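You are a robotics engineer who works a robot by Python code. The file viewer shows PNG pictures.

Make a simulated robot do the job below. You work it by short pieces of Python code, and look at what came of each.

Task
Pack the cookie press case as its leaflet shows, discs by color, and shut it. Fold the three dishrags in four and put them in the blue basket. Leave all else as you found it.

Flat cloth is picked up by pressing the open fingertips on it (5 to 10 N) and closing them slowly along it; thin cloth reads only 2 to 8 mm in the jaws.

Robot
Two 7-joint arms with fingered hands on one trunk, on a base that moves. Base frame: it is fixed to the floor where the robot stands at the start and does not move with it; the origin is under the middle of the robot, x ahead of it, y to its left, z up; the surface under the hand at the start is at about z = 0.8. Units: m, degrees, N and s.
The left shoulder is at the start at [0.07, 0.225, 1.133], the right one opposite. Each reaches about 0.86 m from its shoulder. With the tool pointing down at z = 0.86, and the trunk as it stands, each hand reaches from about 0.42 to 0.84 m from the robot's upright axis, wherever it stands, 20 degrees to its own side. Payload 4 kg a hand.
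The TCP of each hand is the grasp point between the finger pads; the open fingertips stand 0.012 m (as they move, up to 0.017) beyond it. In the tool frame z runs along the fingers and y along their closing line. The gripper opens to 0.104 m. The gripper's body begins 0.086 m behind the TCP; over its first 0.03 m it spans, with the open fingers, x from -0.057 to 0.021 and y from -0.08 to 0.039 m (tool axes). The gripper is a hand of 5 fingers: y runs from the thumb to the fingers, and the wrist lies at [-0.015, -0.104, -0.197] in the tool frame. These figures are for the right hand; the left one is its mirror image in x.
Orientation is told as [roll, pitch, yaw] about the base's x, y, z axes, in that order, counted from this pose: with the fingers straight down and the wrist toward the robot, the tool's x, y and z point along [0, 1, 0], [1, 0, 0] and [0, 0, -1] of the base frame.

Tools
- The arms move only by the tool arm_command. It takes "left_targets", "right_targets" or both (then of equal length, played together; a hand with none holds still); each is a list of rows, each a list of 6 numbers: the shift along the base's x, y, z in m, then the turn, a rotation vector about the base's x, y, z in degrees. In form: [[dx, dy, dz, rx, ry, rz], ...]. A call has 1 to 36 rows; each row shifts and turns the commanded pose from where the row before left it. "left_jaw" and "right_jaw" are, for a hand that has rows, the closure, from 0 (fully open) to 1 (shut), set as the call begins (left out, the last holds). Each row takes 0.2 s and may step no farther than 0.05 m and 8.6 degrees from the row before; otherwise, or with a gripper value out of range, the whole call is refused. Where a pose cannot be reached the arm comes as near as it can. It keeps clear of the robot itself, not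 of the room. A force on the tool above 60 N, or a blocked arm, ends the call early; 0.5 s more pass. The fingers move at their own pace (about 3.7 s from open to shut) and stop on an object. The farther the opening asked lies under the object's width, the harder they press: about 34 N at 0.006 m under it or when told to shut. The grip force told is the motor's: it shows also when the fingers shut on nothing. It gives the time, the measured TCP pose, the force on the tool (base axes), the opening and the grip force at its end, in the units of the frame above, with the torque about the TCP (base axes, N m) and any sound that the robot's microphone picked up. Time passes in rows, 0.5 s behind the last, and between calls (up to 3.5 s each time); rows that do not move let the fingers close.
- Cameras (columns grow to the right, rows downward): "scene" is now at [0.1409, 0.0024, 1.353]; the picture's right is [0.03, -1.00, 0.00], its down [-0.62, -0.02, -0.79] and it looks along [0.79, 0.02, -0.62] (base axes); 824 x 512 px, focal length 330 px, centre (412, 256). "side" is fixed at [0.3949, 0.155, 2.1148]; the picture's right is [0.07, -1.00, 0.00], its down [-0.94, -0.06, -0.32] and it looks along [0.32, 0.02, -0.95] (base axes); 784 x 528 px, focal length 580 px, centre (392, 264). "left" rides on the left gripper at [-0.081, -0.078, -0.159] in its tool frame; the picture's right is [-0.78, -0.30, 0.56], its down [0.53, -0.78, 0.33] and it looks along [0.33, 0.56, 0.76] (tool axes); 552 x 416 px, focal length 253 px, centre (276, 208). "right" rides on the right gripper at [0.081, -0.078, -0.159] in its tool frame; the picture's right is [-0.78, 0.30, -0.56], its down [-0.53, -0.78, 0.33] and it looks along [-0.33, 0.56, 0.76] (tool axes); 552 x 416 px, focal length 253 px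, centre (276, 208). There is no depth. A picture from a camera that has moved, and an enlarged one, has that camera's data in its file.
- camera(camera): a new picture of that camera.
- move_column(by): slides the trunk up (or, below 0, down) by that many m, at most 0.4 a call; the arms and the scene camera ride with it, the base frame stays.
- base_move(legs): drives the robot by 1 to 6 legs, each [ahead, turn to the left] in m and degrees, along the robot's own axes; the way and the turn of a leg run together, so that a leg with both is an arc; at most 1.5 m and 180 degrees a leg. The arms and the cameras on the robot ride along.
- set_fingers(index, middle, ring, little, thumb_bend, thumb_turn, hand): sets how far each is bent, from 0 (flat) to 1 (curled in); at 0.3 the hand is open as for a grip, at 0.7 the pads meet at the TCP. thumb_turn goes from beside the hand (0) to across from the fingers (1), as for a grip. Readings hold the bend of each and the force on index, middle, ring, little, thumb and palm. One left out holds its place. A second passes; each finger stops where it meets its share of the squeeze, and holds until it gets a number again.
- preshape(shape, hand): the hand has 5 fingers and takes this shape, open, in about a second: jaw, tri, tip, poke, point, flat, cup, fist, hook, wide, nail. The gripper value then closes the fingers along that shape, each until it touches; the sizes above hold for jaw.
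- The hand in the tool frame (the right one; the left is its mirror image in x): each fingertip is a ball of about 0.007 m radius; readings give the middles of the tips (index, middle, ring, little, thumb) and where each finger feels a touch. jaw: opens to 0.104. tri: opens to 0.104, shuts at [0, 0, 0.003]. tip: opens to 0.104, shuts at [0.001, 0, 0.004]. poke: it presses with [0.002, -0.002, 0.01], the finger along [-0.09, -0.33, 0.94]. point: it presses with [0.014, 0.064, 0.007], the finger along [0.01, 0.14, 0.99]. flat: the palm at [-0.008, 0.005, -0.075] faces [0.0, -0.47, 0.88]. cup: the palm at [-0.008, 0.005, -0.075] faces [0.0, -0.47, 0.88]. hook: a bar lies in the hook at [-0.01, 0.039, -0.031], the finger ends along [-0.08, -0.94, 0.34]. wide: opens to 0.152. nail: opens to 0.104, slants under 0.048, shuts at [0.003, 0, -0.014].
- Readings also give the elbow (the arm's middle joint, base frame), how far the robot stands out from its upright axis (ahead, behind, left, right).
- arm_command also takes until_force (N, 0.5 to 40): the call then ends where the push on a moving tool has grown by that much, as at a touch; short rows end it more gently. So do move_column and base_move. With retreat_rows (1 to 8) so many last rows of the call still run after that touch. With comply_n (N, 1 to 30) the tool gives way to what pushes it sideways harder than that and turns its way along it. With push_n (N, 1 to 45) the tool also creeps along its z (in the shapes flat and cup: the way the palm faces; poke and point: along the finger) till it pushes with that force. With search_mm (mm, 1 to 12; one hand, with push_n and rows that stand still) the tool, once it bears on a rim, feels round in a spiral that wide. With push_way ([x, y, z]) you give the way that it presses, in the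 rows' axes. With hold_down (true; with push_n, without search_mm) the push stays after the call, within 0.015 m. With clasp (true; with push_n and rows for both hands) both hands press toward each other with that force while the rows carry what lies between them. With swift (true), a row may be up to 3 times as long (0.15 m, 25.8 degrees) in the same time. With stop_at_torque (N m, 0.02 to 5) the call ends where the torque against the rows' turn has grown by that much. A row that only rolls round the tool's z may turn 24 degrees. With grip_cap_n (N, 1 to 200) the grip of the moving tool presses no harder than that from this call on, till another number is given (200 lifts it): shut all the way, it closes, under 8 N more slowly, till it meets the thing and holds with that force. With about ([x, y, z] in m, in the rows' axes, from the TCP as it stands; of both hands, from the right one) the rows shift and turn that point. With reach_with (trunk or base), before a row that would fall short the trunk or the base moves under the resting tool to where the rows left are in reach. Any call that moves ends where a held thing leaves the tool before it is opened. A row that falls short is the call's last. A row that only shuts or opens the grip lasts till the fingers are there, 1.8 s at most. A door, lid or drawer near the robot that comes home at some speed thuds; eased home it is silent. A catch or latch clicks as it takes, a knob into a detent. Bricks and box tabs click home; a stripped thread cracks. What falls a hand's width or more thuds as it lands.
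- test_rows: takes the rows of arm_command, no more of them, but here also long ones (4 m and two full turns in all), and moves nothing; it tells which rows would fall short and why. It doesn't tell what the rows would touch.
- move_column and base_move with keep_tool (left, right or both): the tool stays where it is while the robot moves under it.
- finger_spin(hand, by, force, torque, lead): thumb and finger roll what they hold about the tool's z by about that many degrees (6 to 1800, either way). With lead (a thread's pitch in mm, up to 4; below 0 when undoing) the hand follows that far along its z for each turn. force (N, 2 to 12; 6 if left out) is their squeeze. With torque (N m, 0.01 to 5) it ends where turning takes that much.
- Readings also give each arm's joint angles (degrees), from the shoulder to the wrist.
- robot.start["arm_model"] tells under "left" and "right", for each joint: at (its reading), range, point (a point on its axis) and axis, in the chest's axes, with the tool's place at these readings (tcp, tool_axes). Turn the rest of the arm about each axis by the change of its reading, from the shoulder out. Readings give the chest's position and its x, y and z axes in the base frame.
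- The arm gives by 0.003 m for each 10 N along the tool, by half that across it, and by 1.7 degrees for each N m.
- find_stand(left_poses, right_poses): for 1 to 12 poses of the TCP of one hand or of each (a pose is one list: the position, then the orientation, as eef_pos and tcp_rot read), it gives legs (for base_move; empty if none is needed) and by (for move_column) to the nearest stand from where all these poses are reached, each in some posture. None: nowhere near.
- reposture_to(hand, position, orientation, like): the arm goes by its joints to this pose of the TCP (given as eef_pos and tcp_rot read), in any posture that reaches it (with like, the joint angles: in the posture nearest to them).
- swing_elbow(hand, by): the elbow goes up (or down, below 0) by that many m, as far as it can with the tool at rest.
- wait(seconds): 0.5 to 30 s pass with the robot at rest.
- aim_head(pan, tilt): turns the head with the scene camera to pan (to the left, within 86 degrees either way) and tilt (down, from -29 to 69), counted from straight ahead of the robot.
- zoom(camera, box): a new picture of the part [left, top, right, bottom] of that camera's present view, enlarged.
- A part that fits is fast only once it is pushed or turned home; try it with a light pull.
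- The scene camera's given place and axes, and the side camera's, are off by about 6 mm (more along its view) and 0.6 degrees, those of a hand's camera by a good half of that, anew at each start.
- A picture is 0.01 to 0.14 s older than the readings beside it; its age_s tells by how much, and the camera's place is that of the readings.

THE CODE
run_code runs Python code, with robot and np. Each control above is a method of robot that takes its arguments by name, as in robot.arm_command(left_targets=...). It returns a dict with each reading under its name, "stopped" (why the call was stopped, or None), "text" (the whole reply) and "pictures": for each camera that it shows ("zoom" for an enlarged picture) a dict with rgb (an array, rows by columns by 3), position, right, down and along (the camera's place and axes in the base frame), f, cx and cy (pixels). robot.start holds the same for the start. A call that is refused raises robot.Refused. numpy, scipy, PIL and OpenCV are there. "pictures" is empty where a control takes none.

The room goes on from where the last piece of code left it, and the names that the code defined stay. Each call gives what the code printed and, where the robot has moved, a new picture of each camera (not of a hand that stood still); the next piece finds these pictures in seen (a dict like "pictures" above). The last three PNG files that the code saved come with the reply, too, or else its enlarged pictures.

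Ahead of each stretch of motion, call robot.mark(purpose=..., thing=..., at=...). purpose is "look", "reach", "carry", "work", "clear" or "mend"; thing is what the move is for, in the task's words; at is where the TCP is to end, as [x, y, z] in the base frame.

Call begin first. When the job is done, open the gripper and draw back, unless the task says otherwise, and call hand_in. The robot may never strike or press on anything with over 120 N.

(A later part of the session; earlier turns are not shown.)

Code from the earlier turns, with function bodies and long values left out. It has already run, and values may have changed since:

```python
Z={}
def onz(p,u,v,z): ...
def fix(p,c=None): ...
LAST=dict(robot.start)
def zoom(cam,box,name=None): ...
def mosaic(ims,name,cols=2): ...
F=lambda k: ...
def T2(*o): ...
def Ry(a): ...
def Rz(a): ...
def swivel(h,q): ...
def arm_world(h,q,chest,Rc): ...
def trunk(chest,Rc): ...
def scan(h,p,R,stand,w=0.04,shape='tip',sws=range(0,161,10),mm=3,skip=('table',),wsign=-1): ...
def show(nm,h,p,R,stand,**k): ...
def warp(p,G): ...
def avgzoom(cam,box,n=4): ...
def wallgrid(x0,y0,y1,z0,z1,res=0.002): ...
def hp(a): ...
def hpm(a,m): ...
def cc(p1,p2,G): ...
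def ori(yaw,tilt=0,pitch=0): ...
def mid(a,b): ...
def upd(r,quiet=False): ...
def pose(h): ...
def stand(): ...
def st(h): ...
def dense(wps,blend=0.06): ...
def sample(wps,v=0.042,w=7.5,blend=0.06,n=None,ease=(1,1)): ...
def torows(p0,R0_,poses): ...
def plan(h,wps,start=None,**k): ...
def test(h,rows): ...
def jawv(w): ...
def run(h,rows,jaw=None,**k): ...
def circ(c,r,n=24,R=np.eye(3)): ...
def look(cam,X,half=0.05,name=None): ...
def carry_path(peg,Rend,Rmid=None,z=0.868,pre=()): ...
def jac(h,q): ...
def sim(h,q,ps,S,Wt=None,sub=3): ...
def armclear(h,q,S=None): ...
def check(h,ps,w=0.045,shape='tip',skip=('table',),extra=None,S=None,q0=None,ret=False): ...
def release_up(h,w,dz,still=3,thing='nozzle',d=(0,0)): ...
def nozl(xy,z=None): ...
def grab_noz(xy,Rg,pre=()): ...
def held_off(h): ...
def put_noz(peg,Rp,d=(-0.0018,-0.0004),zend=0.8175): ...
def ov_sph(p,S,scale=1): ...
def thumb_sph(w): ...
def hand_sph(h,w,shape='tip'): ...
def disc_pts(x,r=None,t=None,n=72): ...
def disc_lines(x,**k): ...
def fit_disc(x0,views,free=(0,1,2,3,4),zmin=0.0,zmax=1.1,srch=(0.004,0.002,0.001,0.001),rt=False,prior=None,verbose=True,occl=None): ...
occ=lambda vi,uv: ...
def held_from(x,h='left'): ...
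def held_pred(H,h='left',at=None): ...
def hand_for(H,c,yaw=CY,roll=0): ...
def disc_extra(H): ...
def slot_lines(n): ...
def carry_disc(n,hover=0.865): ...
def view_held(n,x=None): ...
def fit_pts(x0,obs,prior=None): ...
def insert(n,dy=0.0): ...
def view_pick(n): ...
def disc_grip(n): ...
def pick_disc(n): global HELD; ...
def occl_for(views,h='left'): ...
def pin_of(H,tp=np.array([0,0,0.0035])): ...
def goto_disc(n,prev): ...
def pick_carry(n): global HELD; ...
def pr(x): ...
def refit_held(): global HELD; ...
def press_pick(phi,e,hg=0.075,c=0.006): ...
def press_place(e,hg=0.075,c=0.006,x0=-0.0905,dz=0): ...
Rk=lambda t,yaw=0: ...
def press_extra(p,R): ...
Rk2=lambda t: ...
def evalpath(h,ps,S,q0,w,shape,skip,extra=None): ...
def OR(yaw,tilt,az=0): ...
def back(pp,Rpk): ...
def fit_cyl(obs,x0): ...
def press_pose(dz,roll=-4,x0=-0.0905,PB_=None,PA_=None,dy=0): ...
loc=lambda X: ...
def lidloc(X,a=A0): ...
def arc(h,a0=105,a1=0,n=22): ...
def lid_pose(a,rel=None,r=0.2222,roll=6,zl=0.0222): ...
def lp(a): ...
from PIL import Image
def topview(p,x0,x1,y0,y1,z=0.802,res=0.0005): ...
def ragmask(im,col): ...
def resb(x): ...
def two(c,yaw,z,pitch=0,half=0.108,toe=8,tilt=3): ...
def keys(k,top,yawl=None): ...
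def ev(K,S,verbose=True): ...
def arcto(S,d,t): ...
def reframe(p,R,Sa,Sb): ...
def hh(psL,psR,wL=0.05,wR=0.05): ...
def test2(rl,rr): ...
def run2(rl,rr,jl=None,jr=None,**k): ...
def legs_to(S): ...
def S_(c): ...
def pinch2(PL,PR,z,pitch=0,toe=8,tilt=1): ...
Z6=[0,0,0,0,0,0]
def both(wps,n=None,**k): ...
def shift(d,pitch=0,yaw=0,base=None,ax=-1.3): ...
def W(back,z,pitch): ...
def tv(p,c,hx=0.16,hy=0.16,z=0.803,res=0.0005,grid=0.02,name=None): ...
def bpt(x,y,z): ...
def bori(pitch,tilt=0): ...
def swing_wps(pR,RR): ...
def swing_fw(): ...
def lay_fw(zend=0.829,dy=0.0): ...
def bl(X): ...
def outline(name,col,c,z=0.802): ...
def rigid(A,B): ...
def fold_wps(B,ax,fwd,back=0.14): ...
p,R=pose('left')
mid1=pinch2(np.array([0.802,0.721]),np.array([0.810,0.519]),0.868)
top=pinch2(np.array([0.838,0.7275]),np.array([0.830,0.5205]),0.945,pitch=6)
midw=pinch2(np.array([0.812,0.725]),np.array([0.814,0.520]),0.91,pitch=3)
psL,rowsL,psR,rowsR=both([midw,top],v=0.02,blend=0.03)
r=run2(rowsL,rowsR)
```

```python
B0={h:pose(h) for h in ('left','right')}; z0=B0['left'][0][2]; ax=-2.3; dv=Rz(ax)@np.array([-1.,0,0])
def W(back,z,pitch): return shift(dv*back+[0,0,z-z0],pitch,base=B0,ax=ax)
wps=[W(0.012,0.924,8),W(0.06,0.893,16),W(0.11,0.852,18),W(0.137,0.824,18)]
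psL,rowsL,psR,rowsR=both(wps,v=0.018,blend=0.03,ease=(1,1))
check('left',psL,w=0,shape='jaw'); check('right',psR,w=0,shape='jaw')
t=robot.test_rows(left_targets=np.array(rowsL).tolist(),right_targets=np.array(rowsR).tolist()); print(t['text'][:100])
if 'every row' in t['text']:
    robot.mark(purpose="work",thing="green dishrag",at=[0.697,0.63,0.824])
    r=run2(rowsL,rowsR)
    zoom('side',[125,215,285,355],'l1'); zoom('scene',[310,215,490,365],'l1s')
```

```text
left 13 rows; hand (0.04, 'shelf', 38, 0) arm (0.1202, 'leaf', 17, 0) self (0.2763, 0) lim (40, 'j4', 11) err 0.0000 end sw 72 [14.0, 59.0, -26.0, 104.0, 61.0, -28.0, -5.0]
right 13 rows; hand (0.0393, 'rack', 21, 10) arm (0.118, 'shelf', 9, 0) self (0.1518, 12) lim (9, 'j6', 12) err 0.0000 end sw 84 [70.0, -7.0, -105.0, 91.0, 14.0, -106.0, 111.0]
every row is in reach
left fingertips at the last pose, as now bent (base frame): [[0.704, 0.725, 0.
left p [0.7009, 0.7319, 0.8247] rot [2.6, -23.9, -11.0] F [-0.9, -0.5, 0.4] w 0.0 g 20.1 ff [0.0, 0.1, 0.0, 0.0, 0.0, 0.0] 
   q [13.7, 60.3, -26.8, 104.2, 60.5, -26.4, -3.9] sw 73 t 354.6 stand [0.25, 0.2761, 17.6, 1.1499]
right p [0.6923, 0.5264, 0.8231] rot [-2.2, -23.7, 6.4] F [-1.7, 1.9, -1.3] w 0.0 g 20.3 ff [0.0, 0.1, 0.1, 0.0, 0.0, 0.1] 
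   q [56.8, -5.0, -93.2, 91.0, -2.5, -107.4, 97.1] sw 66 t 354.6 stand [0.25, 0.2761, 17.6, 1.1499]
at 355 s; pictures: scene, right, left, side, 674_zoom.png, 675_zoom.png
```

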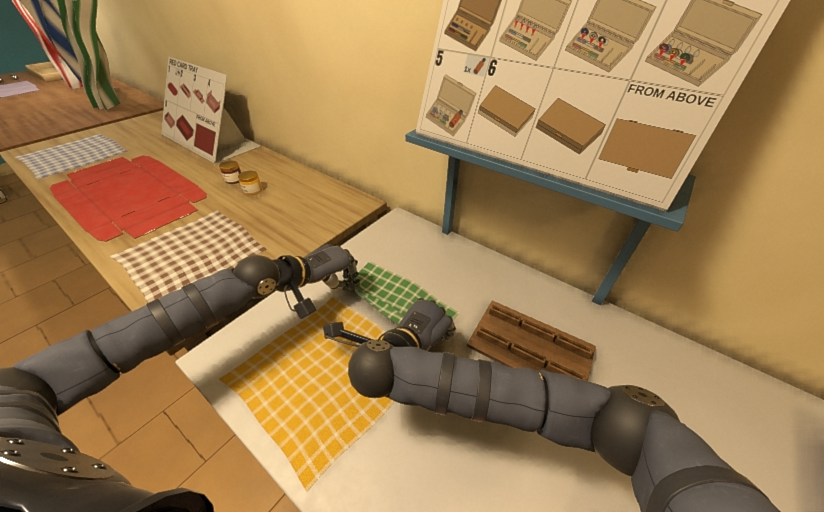

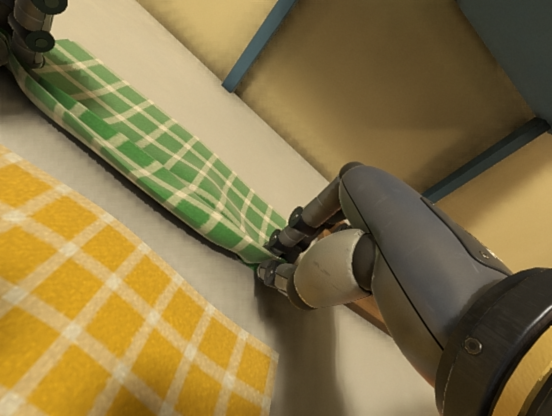

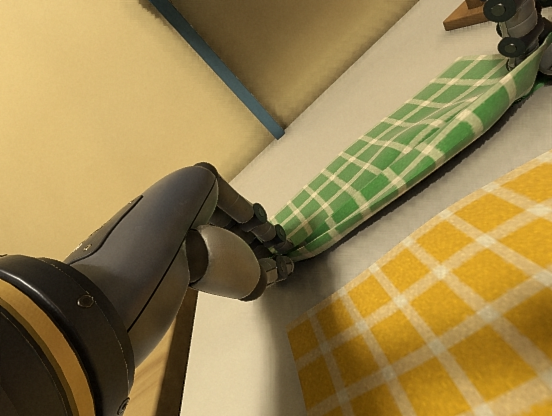

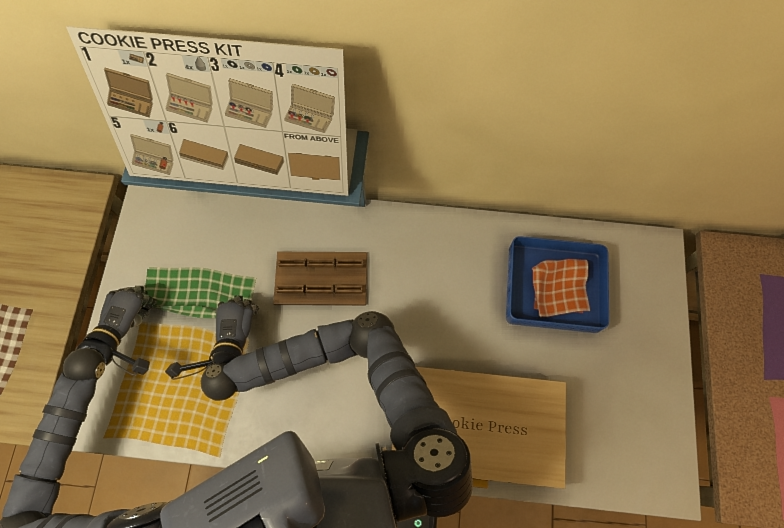

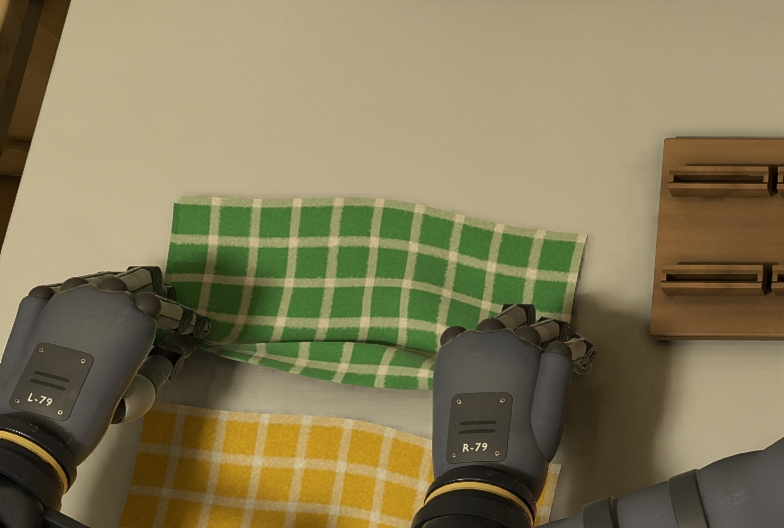

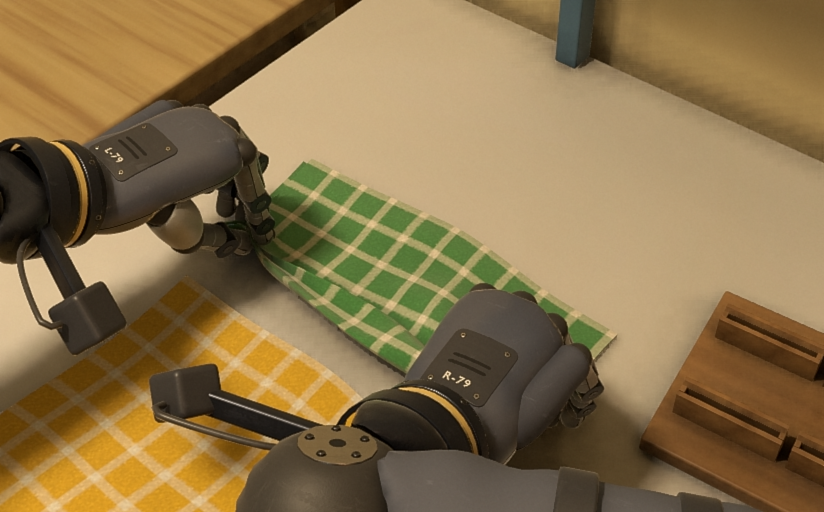

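```python
zoom('right',[190,200,330,310],'a'); zoom('left',[440,20,552,130],'b'); zoom('left',[260,120,460,290],'c')
```

```text
at 355 s; pictures: 677_zoom.png, 678_zoom.png, 679_zoom.png
```

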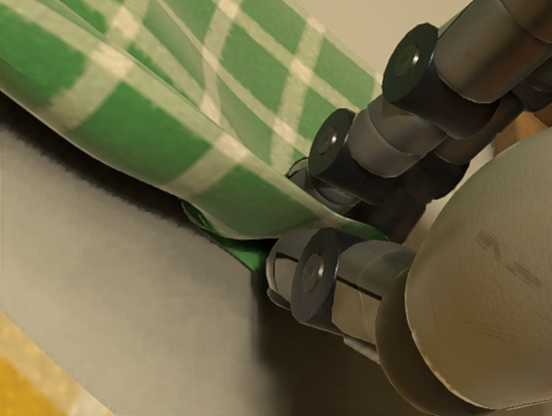

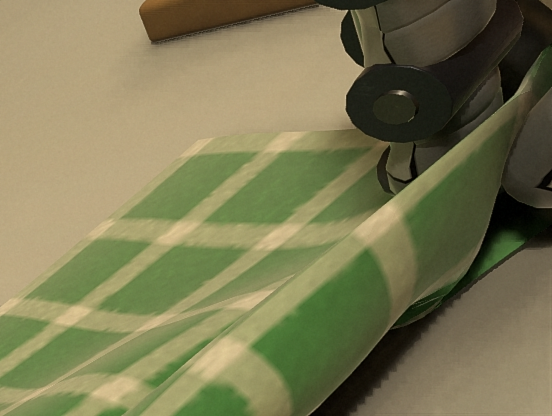

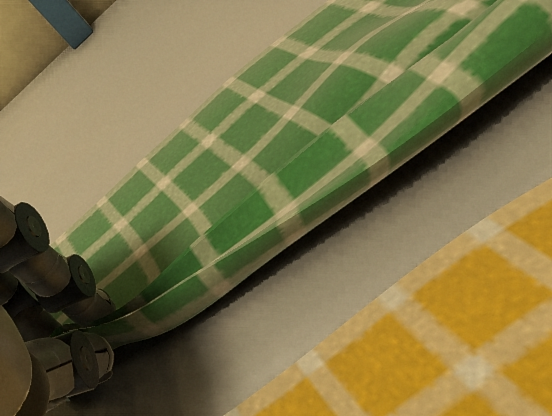

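```python
print(T2(('a',185,205),('b',396,324)))
for n_,u,v in (('a',185,207),('a',225,243),('a',262,274),('b',396,327),('b',470,288),('b',548,240)):
    print(n_,onz(F(n_),u,v,0.8015).round(4))
p,R=pose('right'); print([(p+R@np.array(x)).round(4).tolist() for x in LAST['right_fingertips']])
Z['x']=dict(Z['hs'])
look('scene',np.array([0.73,0.51,0.81]),0.07,'d'); look('side',np.array([0.73,0.50,0.81]),0.07,'e')
```

```text
(array([0.6928, 0.5503, 0.8014]), array([0.0002, 0.0002]))
a [0.692  0.5502 0.8015]
a [0.6901 0.5392 0.8015]
a [0.6889 0.529  0.8015]
b [0.6925 0.5508 0.8015]
b [0.6888 0.5415 0.8015]
b [0.6863 0.531  0.8015]
[[0.6944, 0.5308, 0.8202], [0.6978, 0.5158, 0.8215], [0.6953, 0.4985, 0.8242], [0.693, 0.483, 0.8371], [0.6809, 0.5253, 0.8142]]
at 355 s; pictures: 681_zoom.png, 683_zoom.png
```

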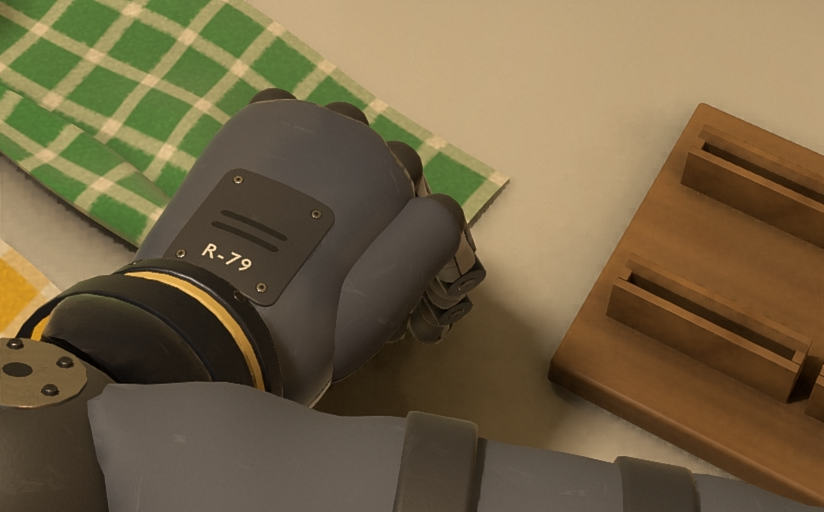

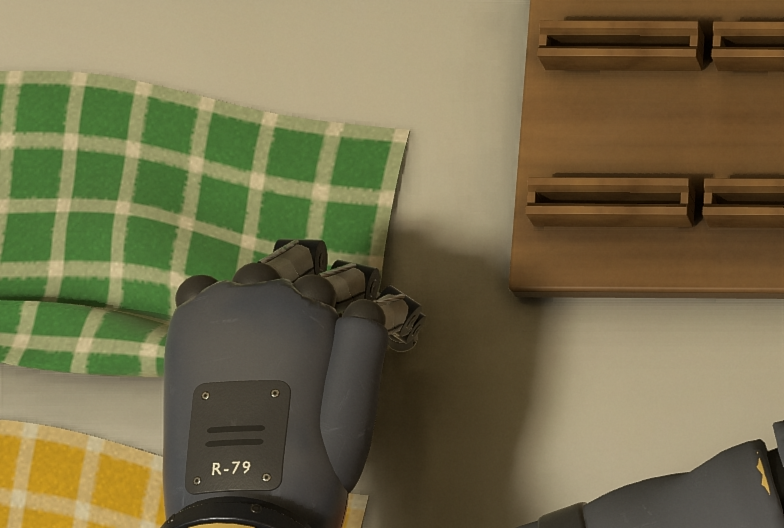

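```python
def tw(xc,z,pitch,toeR=20,toeL=8,half=0.1045,yc=0.624,ax=-2.3,tiltR=1):
    c=np.array([xc,yc+(0.834-xc)*np.tan(np.radians(2.3)),z]); out={}
    out['left']=(c+Rz(ax)@np.array([0,half,0]),Rz(ax)@Ry(-pitch)@ori(-toeL,1))
    out['right']=(c-Rz(ax)@np.array([0,half,0]),Rz(ax)@Ry(-pitch)@ori(toeR,-tiltR))
    return out
wps=[tw(0.75,0.885,26,14),tw(0.81,0.94,30,20),tw(0.845,0.95,32,20)]
psL,rowsL,psR,rowsR=both(wps,v=0.024,blend=0.04)
qL=check('left',psL,w=0,shape='jaw'); qR=check('right',psR,w=0,shape='jaw'); print(hh(psL,psR,0,0))
dn=[tw(0.835,0.925,32),tw(0.78,0.893,32),tw(0.725,0.852,28),tw(0.70,0.824,24,14)]
pl2,_=plan('left',[w['left'] for w in dn],start=psL[-1],n=12); pr2,_=plan('right',[w['right'] for w in dn],start=psR[-1],n=12)
check('left',pl2,w=0,shape='jaw',q0=qL); check('right',pr2,w=0,shape='jaw',q0=qR)
t=robot.test_rows(left_targets=np.array(torows(*pose('left'),psL+pl2)).tolist(),right_targets=np.array(torows(*pose('right'),psR+pr2)).tolist()); print(t['text'][:300])
if 'every row' in t['text']:
    robot.mark(purpose="mend",thing="green dishrag",at=[0.845,0.624,0.95])
    r=run2(rowsL,rowsR)
    zoom('scene',[330,185,490,335],'hs'); zoom('right',[100,180,320,380],'hr')
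```

```text
left 11 rows; hand (0.0517, 'shelf', 38, 10) arm (0.1264, 'table', 17, 0) self (0.2731, 10) lim (40, 'j4', 0) err 0.0000 end sw 52 [44.0, 42.0, -32.0, 87.0, 61.0, -39.0, -10.0]
right 11 rows; hand (0.0398, 'rack', 21, 0) arm (0.0678, 'lid', 7, 0) self (0.1563, 0) lim (8, 'j6', 0) err 0.0000 end sw 77 [74.0, 6.0, -86.0, 89.0, 7.0, -90.0, 77.0]
(0.0227, 0, 49, 49)
left 12 rows; hand (0.0579, 'shelf', 38, 0) arm (0.121, 'table', 17, 11) self (0.2727, 0) lim (41, 'j4', 11) err 0.0000 end sw 72 [15.0, 59.0, -27.0, 103.0, 62.0, -27.0, -6.0]
right 12 rows; hand (0.0376, 'rack', 21, 10) arm (0.0652, 'lid', 7, 11) self (0.1549, 11) lim (11, 'j6', 11) err 0.0000 end sw 67 [58.0, -3.0, -93.0, 93.0, -2.0, -104.0, 92.0]
every row is in reach
left fingertips at the last pose, as now bent (base frame): [[0.708, 0.727, 0.821], [0.712, 0.748, 0.821], [0.708, 0.762, 0.825], [0.709, 0.776, 0.837], [0.697, 0.737, 0.817]]
right fingertips at the last pose, as now bent (base frame): [[0.698, 0.53, 0.821], [0.703, 0.515, 0.8
left p [0.849, 0.7271, 0.9492] rot [3.7, -31.2, -11.7] F [-2.2, -3.4, 0.1] w 0.0 g 20.1 ff [0.0, 0.0, 0.0, 0.0, 0.0, 0.1] 
   q [44.0, 42.8, -31.8, 86.9, 61.5, -39.6, -9.9] sw 52 t 357.2 stand [0.2501, 0.2762, 17.6, 1.1485]
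right p [0.841, 0.5199, 0.9506] rot [-11.2, -29.9, 21.1] F [-2.2, 6.3, -1.7] w 0.0 g 19.6 ff [0.1, 0.0, 0.0, 0.0, 0.0, 0.0] 
   q [74.3, 5.5, -85.5, 89.2, 6.6, -89.7, 76.6] sw 77 t 357.2 stand [0.2501, 0.2762, 17.6, 1.1485]
at 358 s; pictures: scene, right, left, side, 686_zoom.png, 687_zoom.png
```

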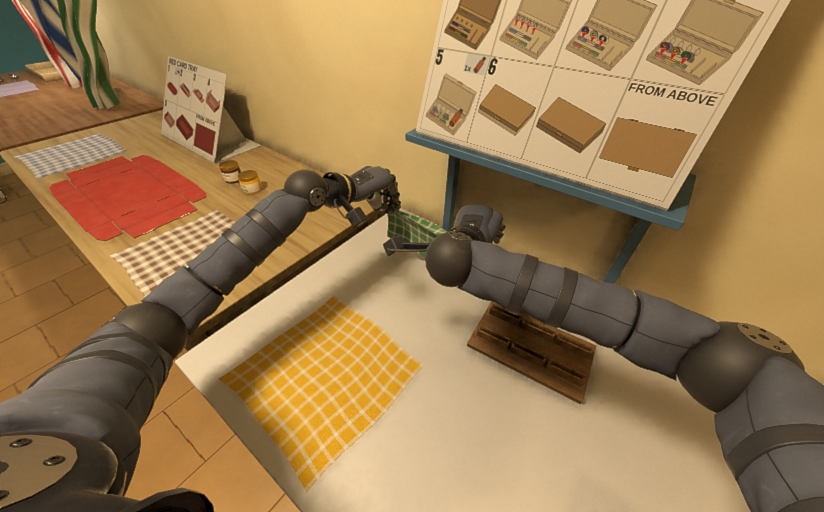

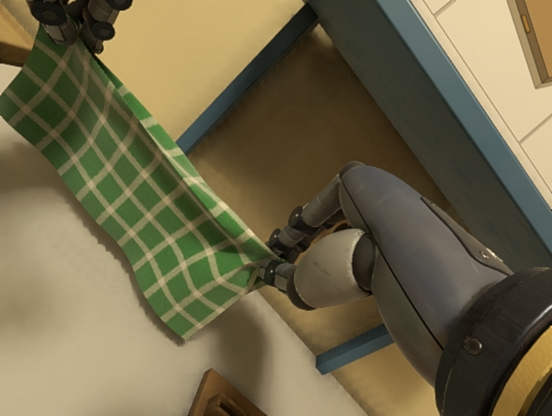

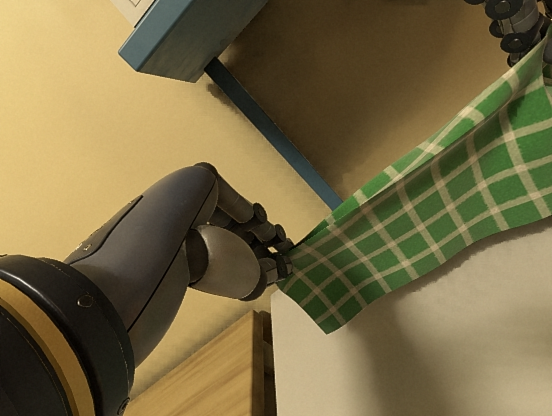

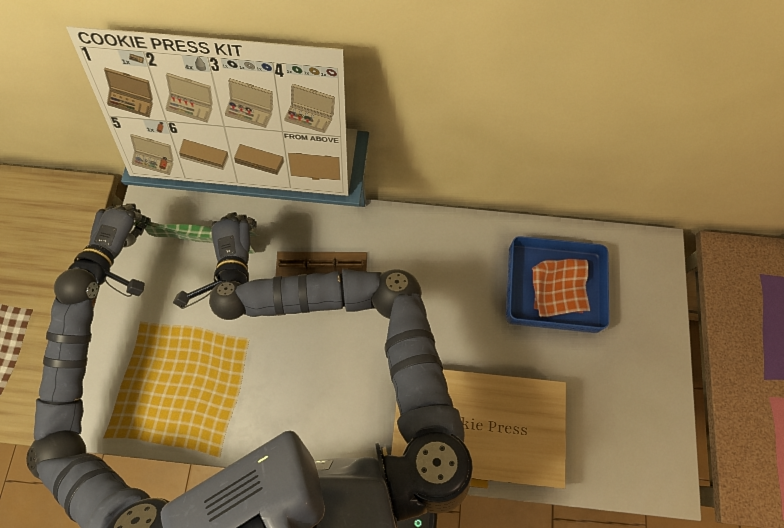

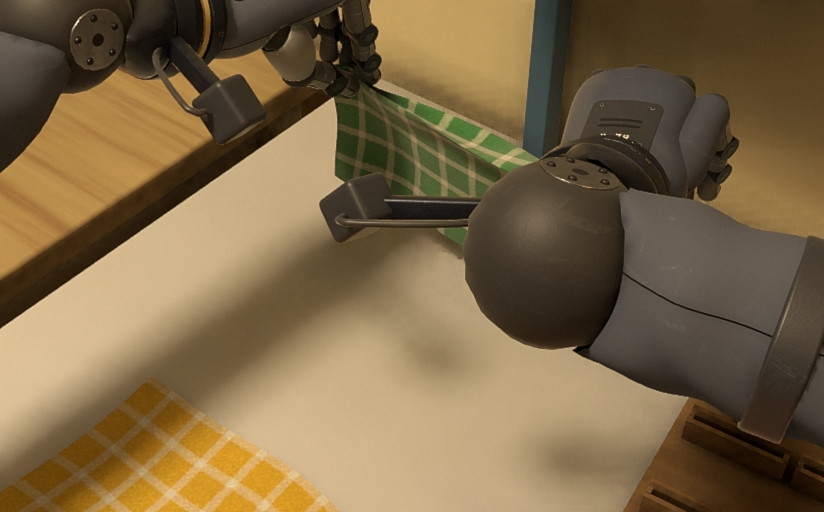

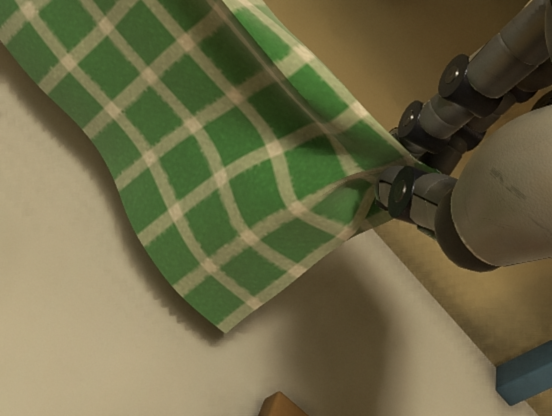

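```python
pq=F('hr'); pR_,RR_=pose('right'); pin=pR_+RR_@np.array([0,-0.006,0.004]); print('pinch',pin.round(4))
for nm,(u,v) in {'corner':(225,333),'s1':(178,289),'s2':(143,245),'s3':(118,185),'s4':(87,138)}.items():
    print(nm,[(z,onz(pq,u,v,z)[:2].round(3).tolist(),round(float(np.linalg.norm(onz(pq,u,v,z)-pin)),3)) for z in (0.835,0.845,0.855)])
zoom('left',[400,130,552,290],'hl')
```

```text
pinch [0.8383 0.518  0.9442]
corner [(0.835, [0.833, 0.508], 0.11), (0.845, [0.825, 0.512], 0.1), (0.855, [0.816, 0.515], 0.092)]
s1 [(0.835, [0.832, 0.536], 0.111), (0.845, [0.824, 0.538], 0.102), (0.855, [0.816, 0.54], 0.095)]
s2 [(0.835, [0.835, 0.559], 0.117), (0.845, [0.827, 0.56], 0.108), (0.855, [0.819, 0.561], 0.101)]
s3 [(0.835, [0.848, 0.584], 0.128), (0.845, [0.839, 0.584], 0.119), (0.855, [0.83, 0.584], 0.111)]
s4 [(0.835, [0.853, 0.608], 0.143), (0.845, [0.844, 0.607], 0.133), (0.855, [0.835, 0.605], 0.125)]
at 358 s; pictures: 689_zoom.png
```

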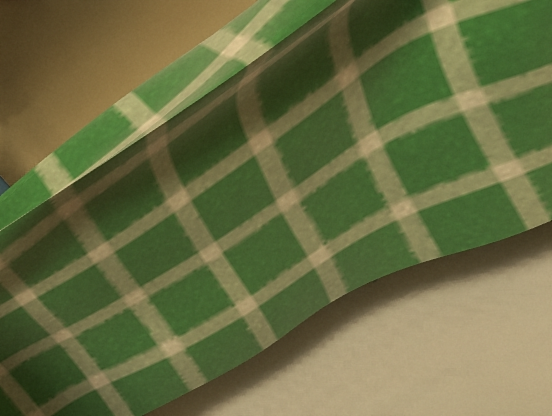

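```python
hf=0.1025
dn=[tw(0.84,0.918,33,half=hf),tw(0.785,0.897,33,half=hf),tw(0.728,0.854,29,half=hf),tw(0.70,0.824,25,17,half=hf)]
psL,rowsL,psR,rowsR=both(dn,v=0.018,blend=0.025)
print(hh(psL,psR,0,0)); check('right',psR,w=0,shape='jaw',skip=())
t=robot.test_rows(left_targets=np.array(rowsL).tolist(),right_targets=np.array(rowsR).tolist()); print(t['text'][:100])
if 'every row' in t['text']:
    robot.mark(purpose="work",thing="green dishrag",at=[0.70,0.63,0.824])
    r=run2(rowsL,rowsR)
    zoom('side',[125,215,285,355],'l1'); zoom('right',[150,160,350,330],'a'); zoom('left',[400,10,552,160],'b')
```

```text
(0.0367, 12, 49, 49)
right 13 rows; hand (0.0099, 'table', 28, 12) arm (0.067, 'lid', 7, 12) self (0.1535, 12) lim (12, 'j6', 11) err 0.0000 end sw 68 [58.0, -2.0, -94.0, 94.0, -2.0, -103.0, 91.0]
every row is in reach
left fingertips at the last pose, as now bent (base frame): [[0.707, 0.726, 0.
left p [0.7044, 0.7328, 0.8248] rot [2.8, -25.2, -11.0] F [0.0, -3.6, 0.1] w 0.0 g 20.0 ff [0.0, 0.0, 0.0, 0.0, 0.0, 0.1] 
   q [13.0, 59.4, -25.8, 103.8, 60.3, -25.5, -4.9] sw 72 t 361.0 stand [0.2501, 0.2762, 17.6, 1.1489]
right p [0.6957, 0.526, 0.8239] rot [-7.1, -23.9, 16.4] F [0.1, 3.9, -1.1] w 0.0 g 20.4 ff [0.0, 0.0, 0.0, 0.1, 0.0, 0.0] 
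   q [55.8, -2.3, -92.0, 93.9, -5.1, -102.9, 87.6] sw 65 t 361.0 stand [0.2501, 0.2762, 17.6, 1.1489]
at 361 s; pictures: scene, right, left, side, 692_zoom.png, 693_zoom.png, 694_zoom.png
```

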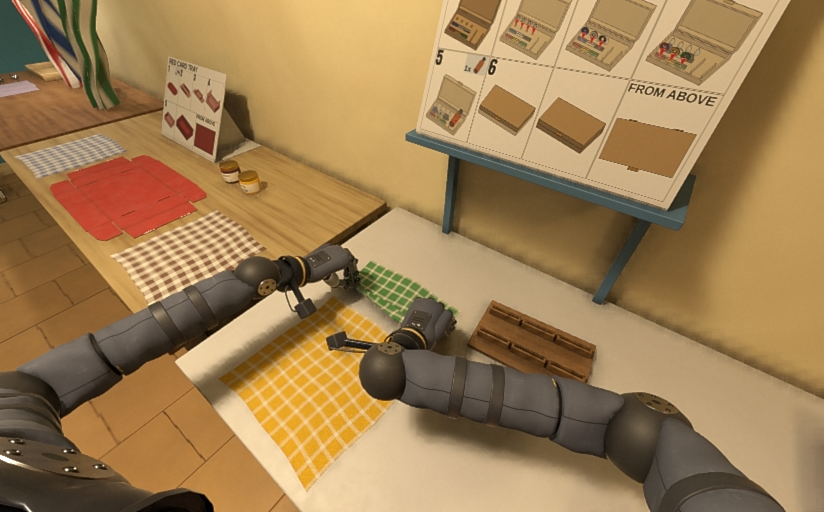

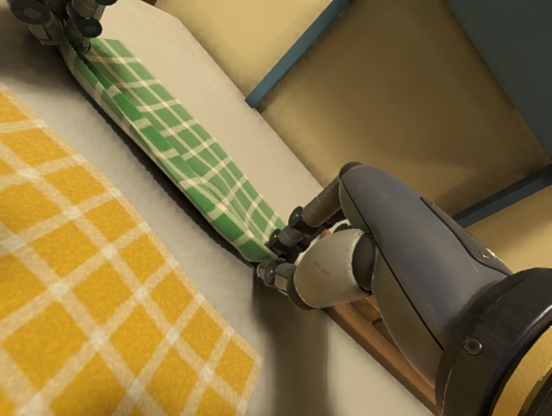

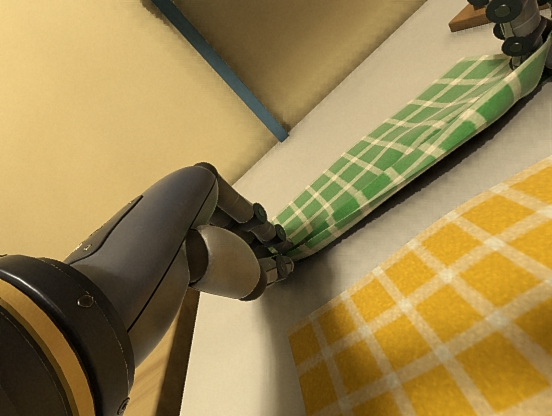

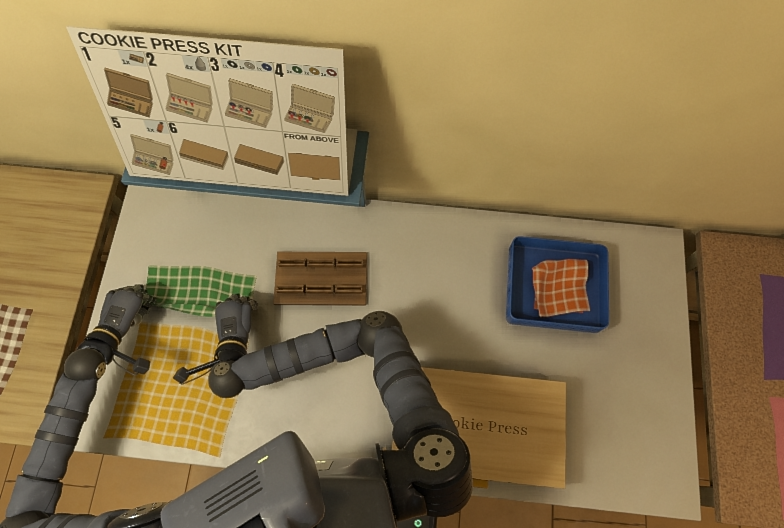

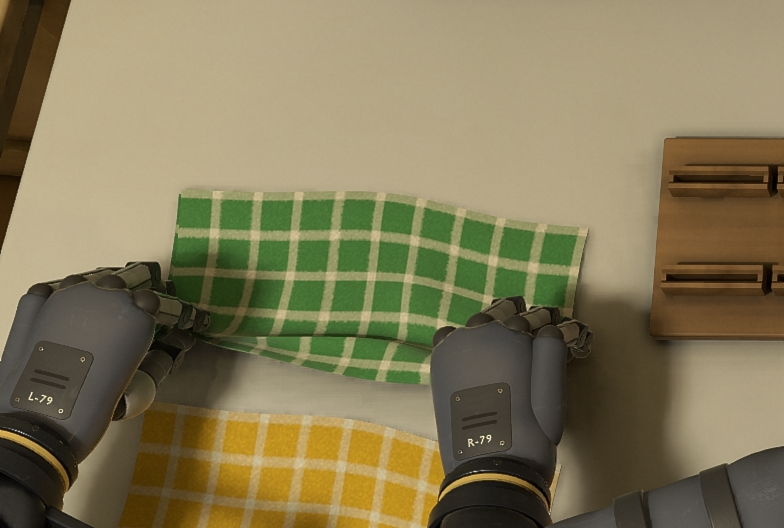

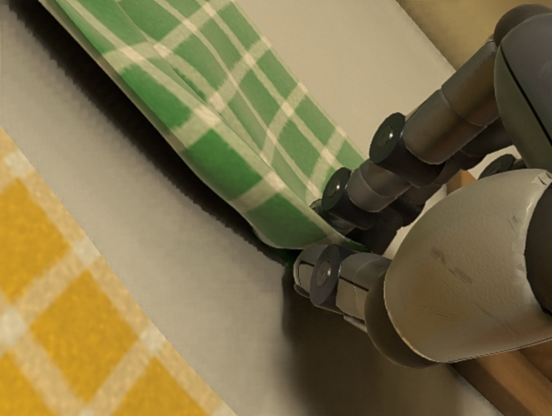

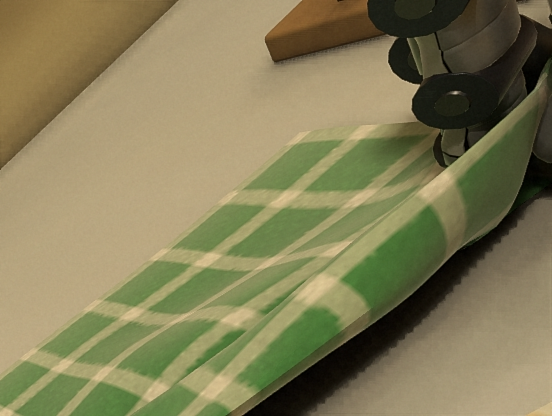

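```python
def bright(name,g=2.2):
    im=Z[name]['rgb'].astype(float)/255; return Image.fromarray((np.clip(im**(1/g),0,1)*255).astype(np.uint8))
zoom('right',[215,225,295,285],'a'); zoom('left',[490,45,552,105],'b'); look('side',np.array([0.77,0.52,0.805]),0.05,'e'); look('scene',np.array([0.77,0.52,0.805]),0.05,'d')
mosaic([bright('a'),bright('b')],'m.png'); mosaic([bright('e',1.2),bright('d',1.2)],'m2.png')
```

```text
at 361 s; pictures: m.png, m2.png
```

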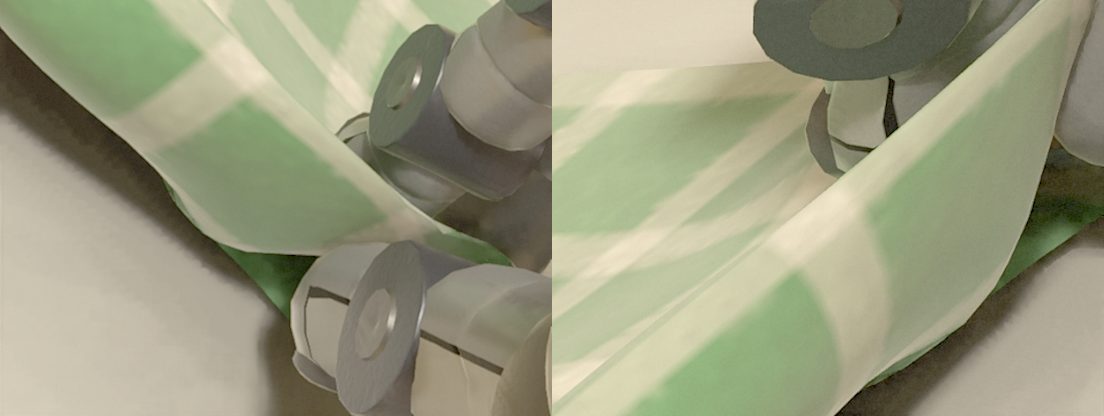

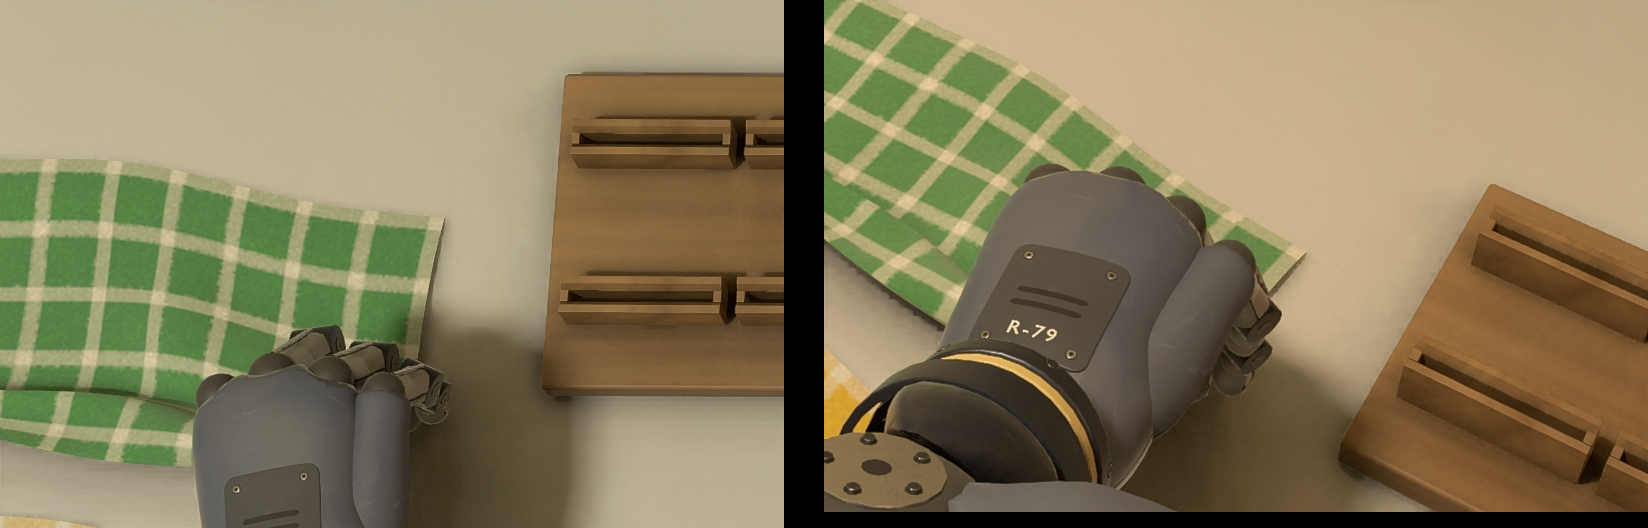

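```python
hf=0.1015
psL,rowsL,psR,rowsR=both([tw(0.712,0.86,25,17,half=hf)],n=4)
robot.mark(purpose="look",thing="green dishrag",at=[0.712,0.63,0.86])
r=run2(rowsL,rowsR)
zoom('right',[150,170,330,350],'a'); zoom('left',[400,10,552,190],'b')
mosaic([bright('a',1.6),bright('b',1.6)],'m.png')
```

```text
left p [0.7155, 0.7314, 0.8593] rot [2.8, -24.5, -10.9] F [-1.0, 0.0, -0.7] w 0.0 g 20.4 ff [0.1, 0.1, 0.1, 0.1, 0.0, 0.0] 
   q [17.6, 59.4, -25.0, 105.6, 60.2, -31.9, -2.2] sw 69 t 362.1 stand [0.2502, 0.2762, 17.6, 1.1489]
right p [0.7085, 0.5274, 0.8594] rot [-6.7, -23.7, 16.2] F [-1.6, 2.0, -2.4] w 0.0 g 20.3 ff [0.0, 0.0, 0.0, 0.0, 0.0, 0.1] 
   q [58.4, -1.8, -87.9, 96.1, -2.7, -104.1, 84.1] sw 64 t 362.1 stand [0.2502, 0.2762, 17.6, 1.1489]
at 362 s; pictures: scene, right, left, side, m.png
```

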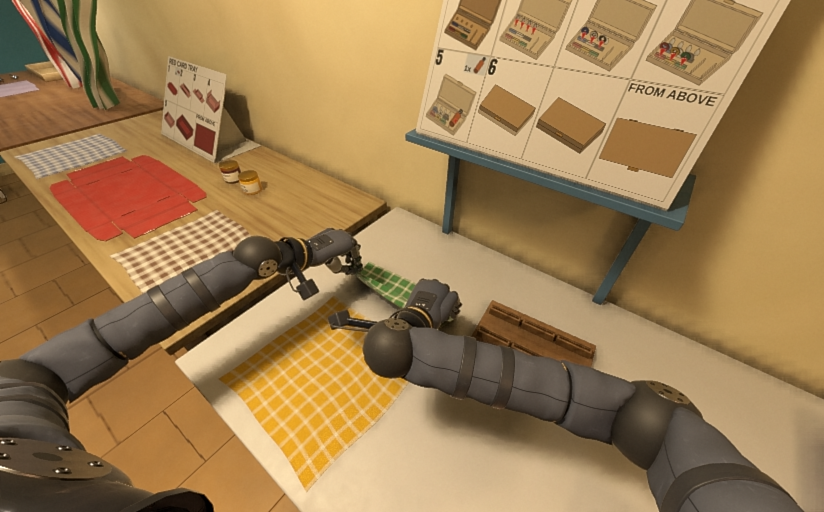

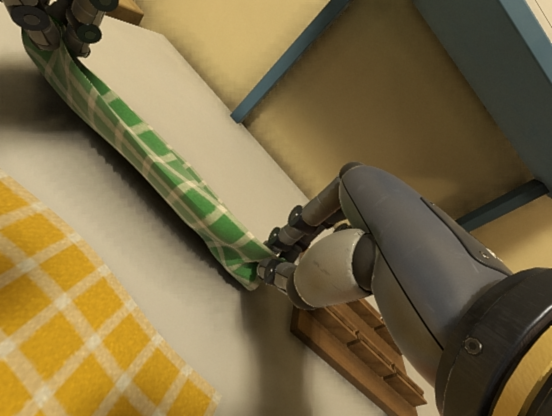

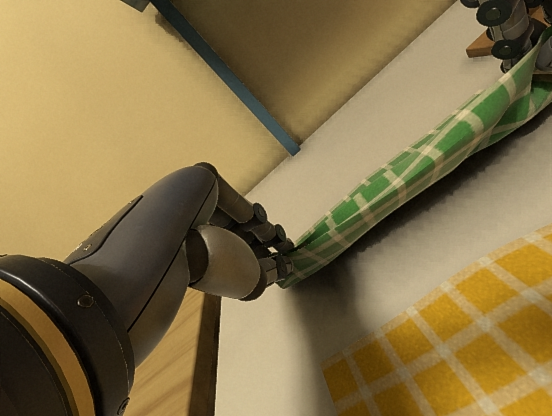

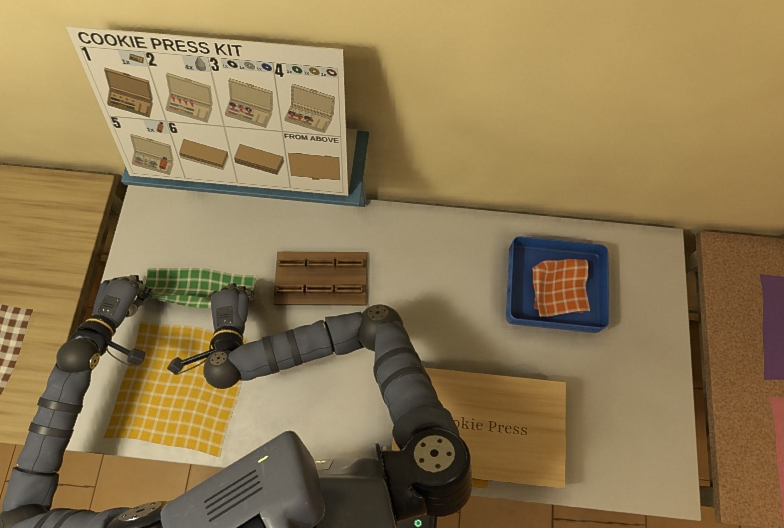

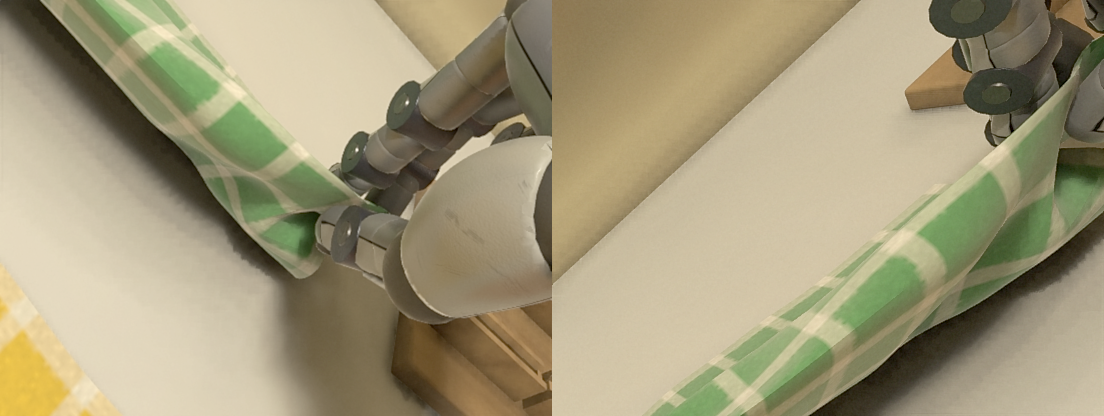

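```python
psL,rowsL,psR,rowsR=both([tw(0.70,0.824,25,15,half=hf)],n=4)
robot.mark(purpose="work",thing="green dishrag",at=[0.70,0.63,0.824])
r=run2(rowsL,rowsR)
B0={h:pose(h) for h in ('left','right')}; z0=B0['left'][0][2]
rel=[W(0.002,z0+0.0008,0),W(0.005,z0+0.002,0),W(0.009,z0+0.0045,-1),W(0.015,z0+0.009,-3),W(0.021,z0+0.017,-6),W(0.024,z0+0.032,-10),W(0.024,z0+0.046,-14)]
psL=[w['left'] for w in rel]; psR=[w['right'] for w in rel]
rowsL=torows(*B0['left'],psL); rowsR=torows(*B0['right'],psR)
t=robot.test_rows(left_targets=np.array(rowsL).tolist(),right_targets=np.array(rowsR).tolist()); print(t['text'][:200])
if 'every row' in t['text']:
    robot.mark(purpose="clear",thing="green dishrag",at=[0.676,0.63,0.87])
    r=run2(rowsL,rowsR,jl=jawv(0.048),jr=jawv(0.056))
    zoom('side',[125,215,285,355],'l2'); zoom('right',[60,100,340,350],'a')
```

```text
left p [0.7043, 0.7299, 0.8246] rot [2.9, -24.5, -11.4] F [-1.4, 0.3, 1.2] w 0.0 g 20.3 ff [0.0, 0.0, 0.0, 0.1, 0.0, 0.0] 
   q [13.6, 59.3, -26.2, 104.0, 60.4, -26.5, -4.9] sw 72 t 363.4 stand [0.25, 0.2761, 17.6, 1.149]
right p [0.6947, 0.5278, 0.8247] rot [-6.0, -24.0, 14.4] F [0.1, 1.6, -1.0] w 0.0 g 20.7 ff [0.0, 0.1, 0.0, 0.1, 0.0, 0.0] 
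   q [55.1, -3.0, -91.2, 93.2, -5.7, -103.6, 88.4] sw 63 t 363.4 stand [0.25, 0.2761, 17.6, 1.149]
every row is in reach
left fingertips at the last pose, as now bent (base frame): [[0.683, 0.724, 0.867], [0.687, 0.744, 0.866], [0.685, 0.759, 0.87], [0.688, 0.773, 0.883], [0.672, 0.734, 0.866]]
rig
left p [0.6803, 0.7316, 0.8704] rot [0.8, -10.6, -10.6] F [-0.7, 0.2, -0.8] w 0.0477 g 0.0 ff [0.0, 0.1, 0.1, 0.1, 0.0, 0.1] 
   q [24.2, 63.3, -27.1, 108.7, 65.1, -49.6, 1.4] sw 71 t 365.3 stand [0.2503, 0.2761, 17.6, 1.1495]
right p [0.6715, 0.5284, 0.8709] rot [-1.6, -10.7, 13.1] F [-1.5, 2.9, -1.3] w 0.0563 g 0.1 ff [0.1, 0.0, 0.1, 0.0, 0.1, 0.1] 
   q [61.9, -2.7, -84.0, 99.1, 14.0, -107.3, 88.9] sw 64 t 365.3 stand [0.2503, 0.2761, 17.6, 1.1495]
at 365 s; pictures: scene, right, left, side, 709_zoom.png, 710_zoom.png
```

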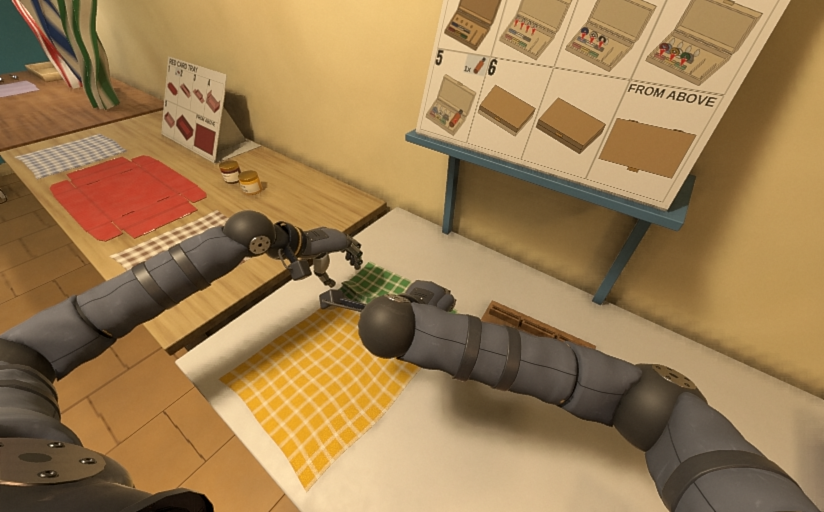

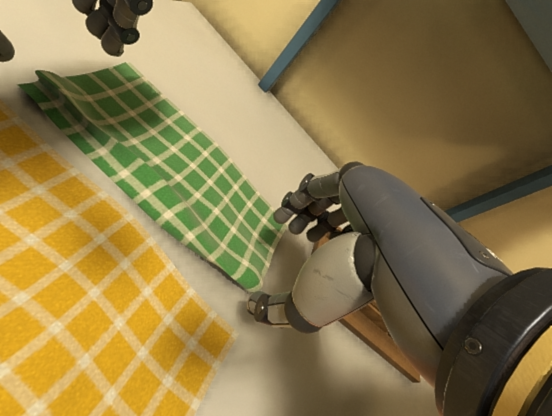

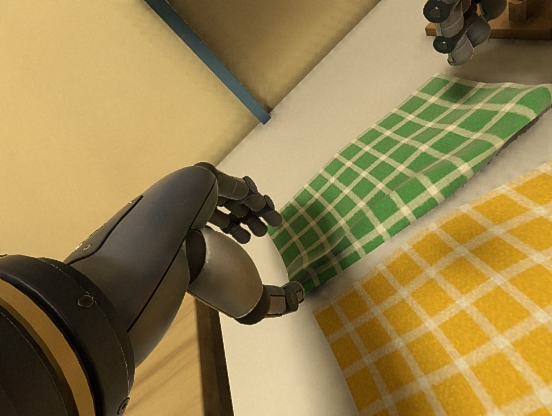

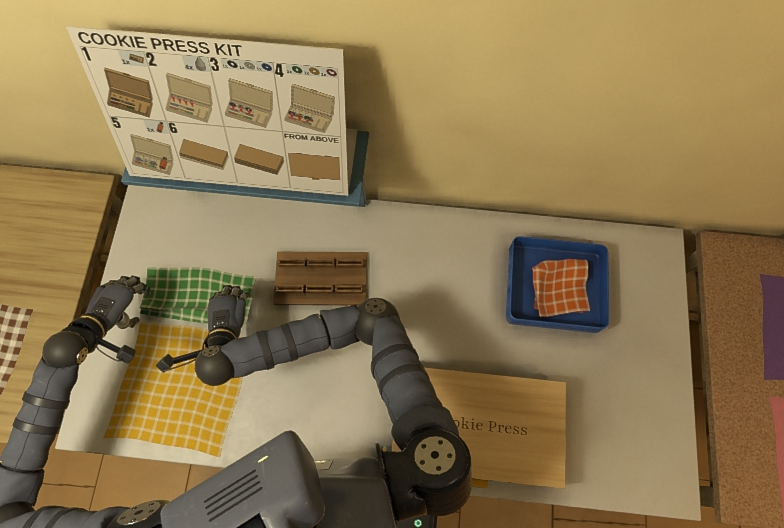

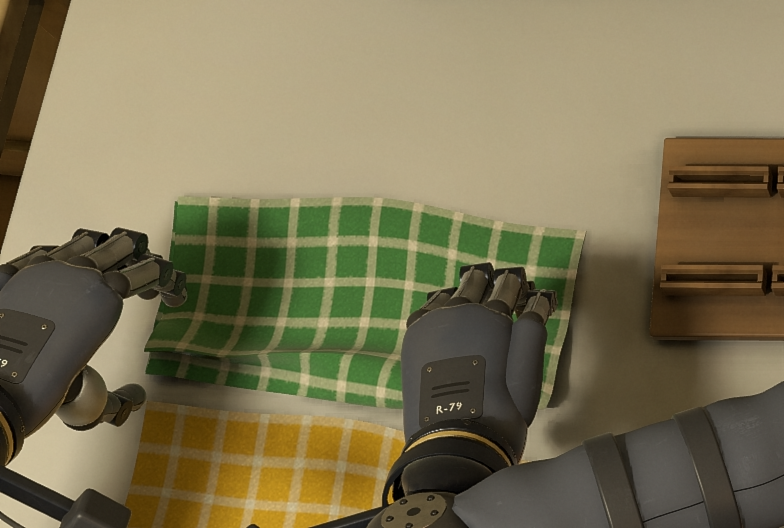

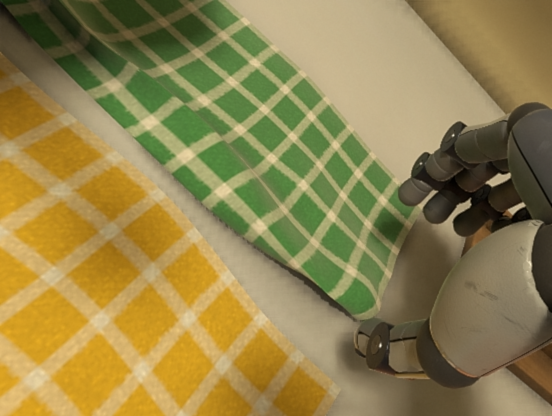

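```python
zoom('right',[0,45,150,175],'a'); zoom('left',[255,180,405,320],'b')
mosaic([bright('a',1.5),bright('b',1.5)],'m2.png')
a=tv(F('l2'),(0.74,0.63),0.1,0.17)
pl=robot.camera(camera='left')['pictures']['left']; pl['cam']='left'
pr_=robot.camera(camera='right')['pictures']['right']; pr_['cam']='right'
b=tv(fix(pl),(0.74,0.63),0.1,0.17); c=tv(fix(pr_),(0.74,0.63),0.1,0.17)
Image.fromarray(np.vstack([a[:,:680],b[:,:680],c[:,:680]])).save('m.png')
```

```text
top-left 0.84 0.8 res 0.0005
top-left 0.84 0.8 res 0.0005
top-left 0.84 0.8 res 0.0005
at 365 s; pictures: m2.png, m.png
```

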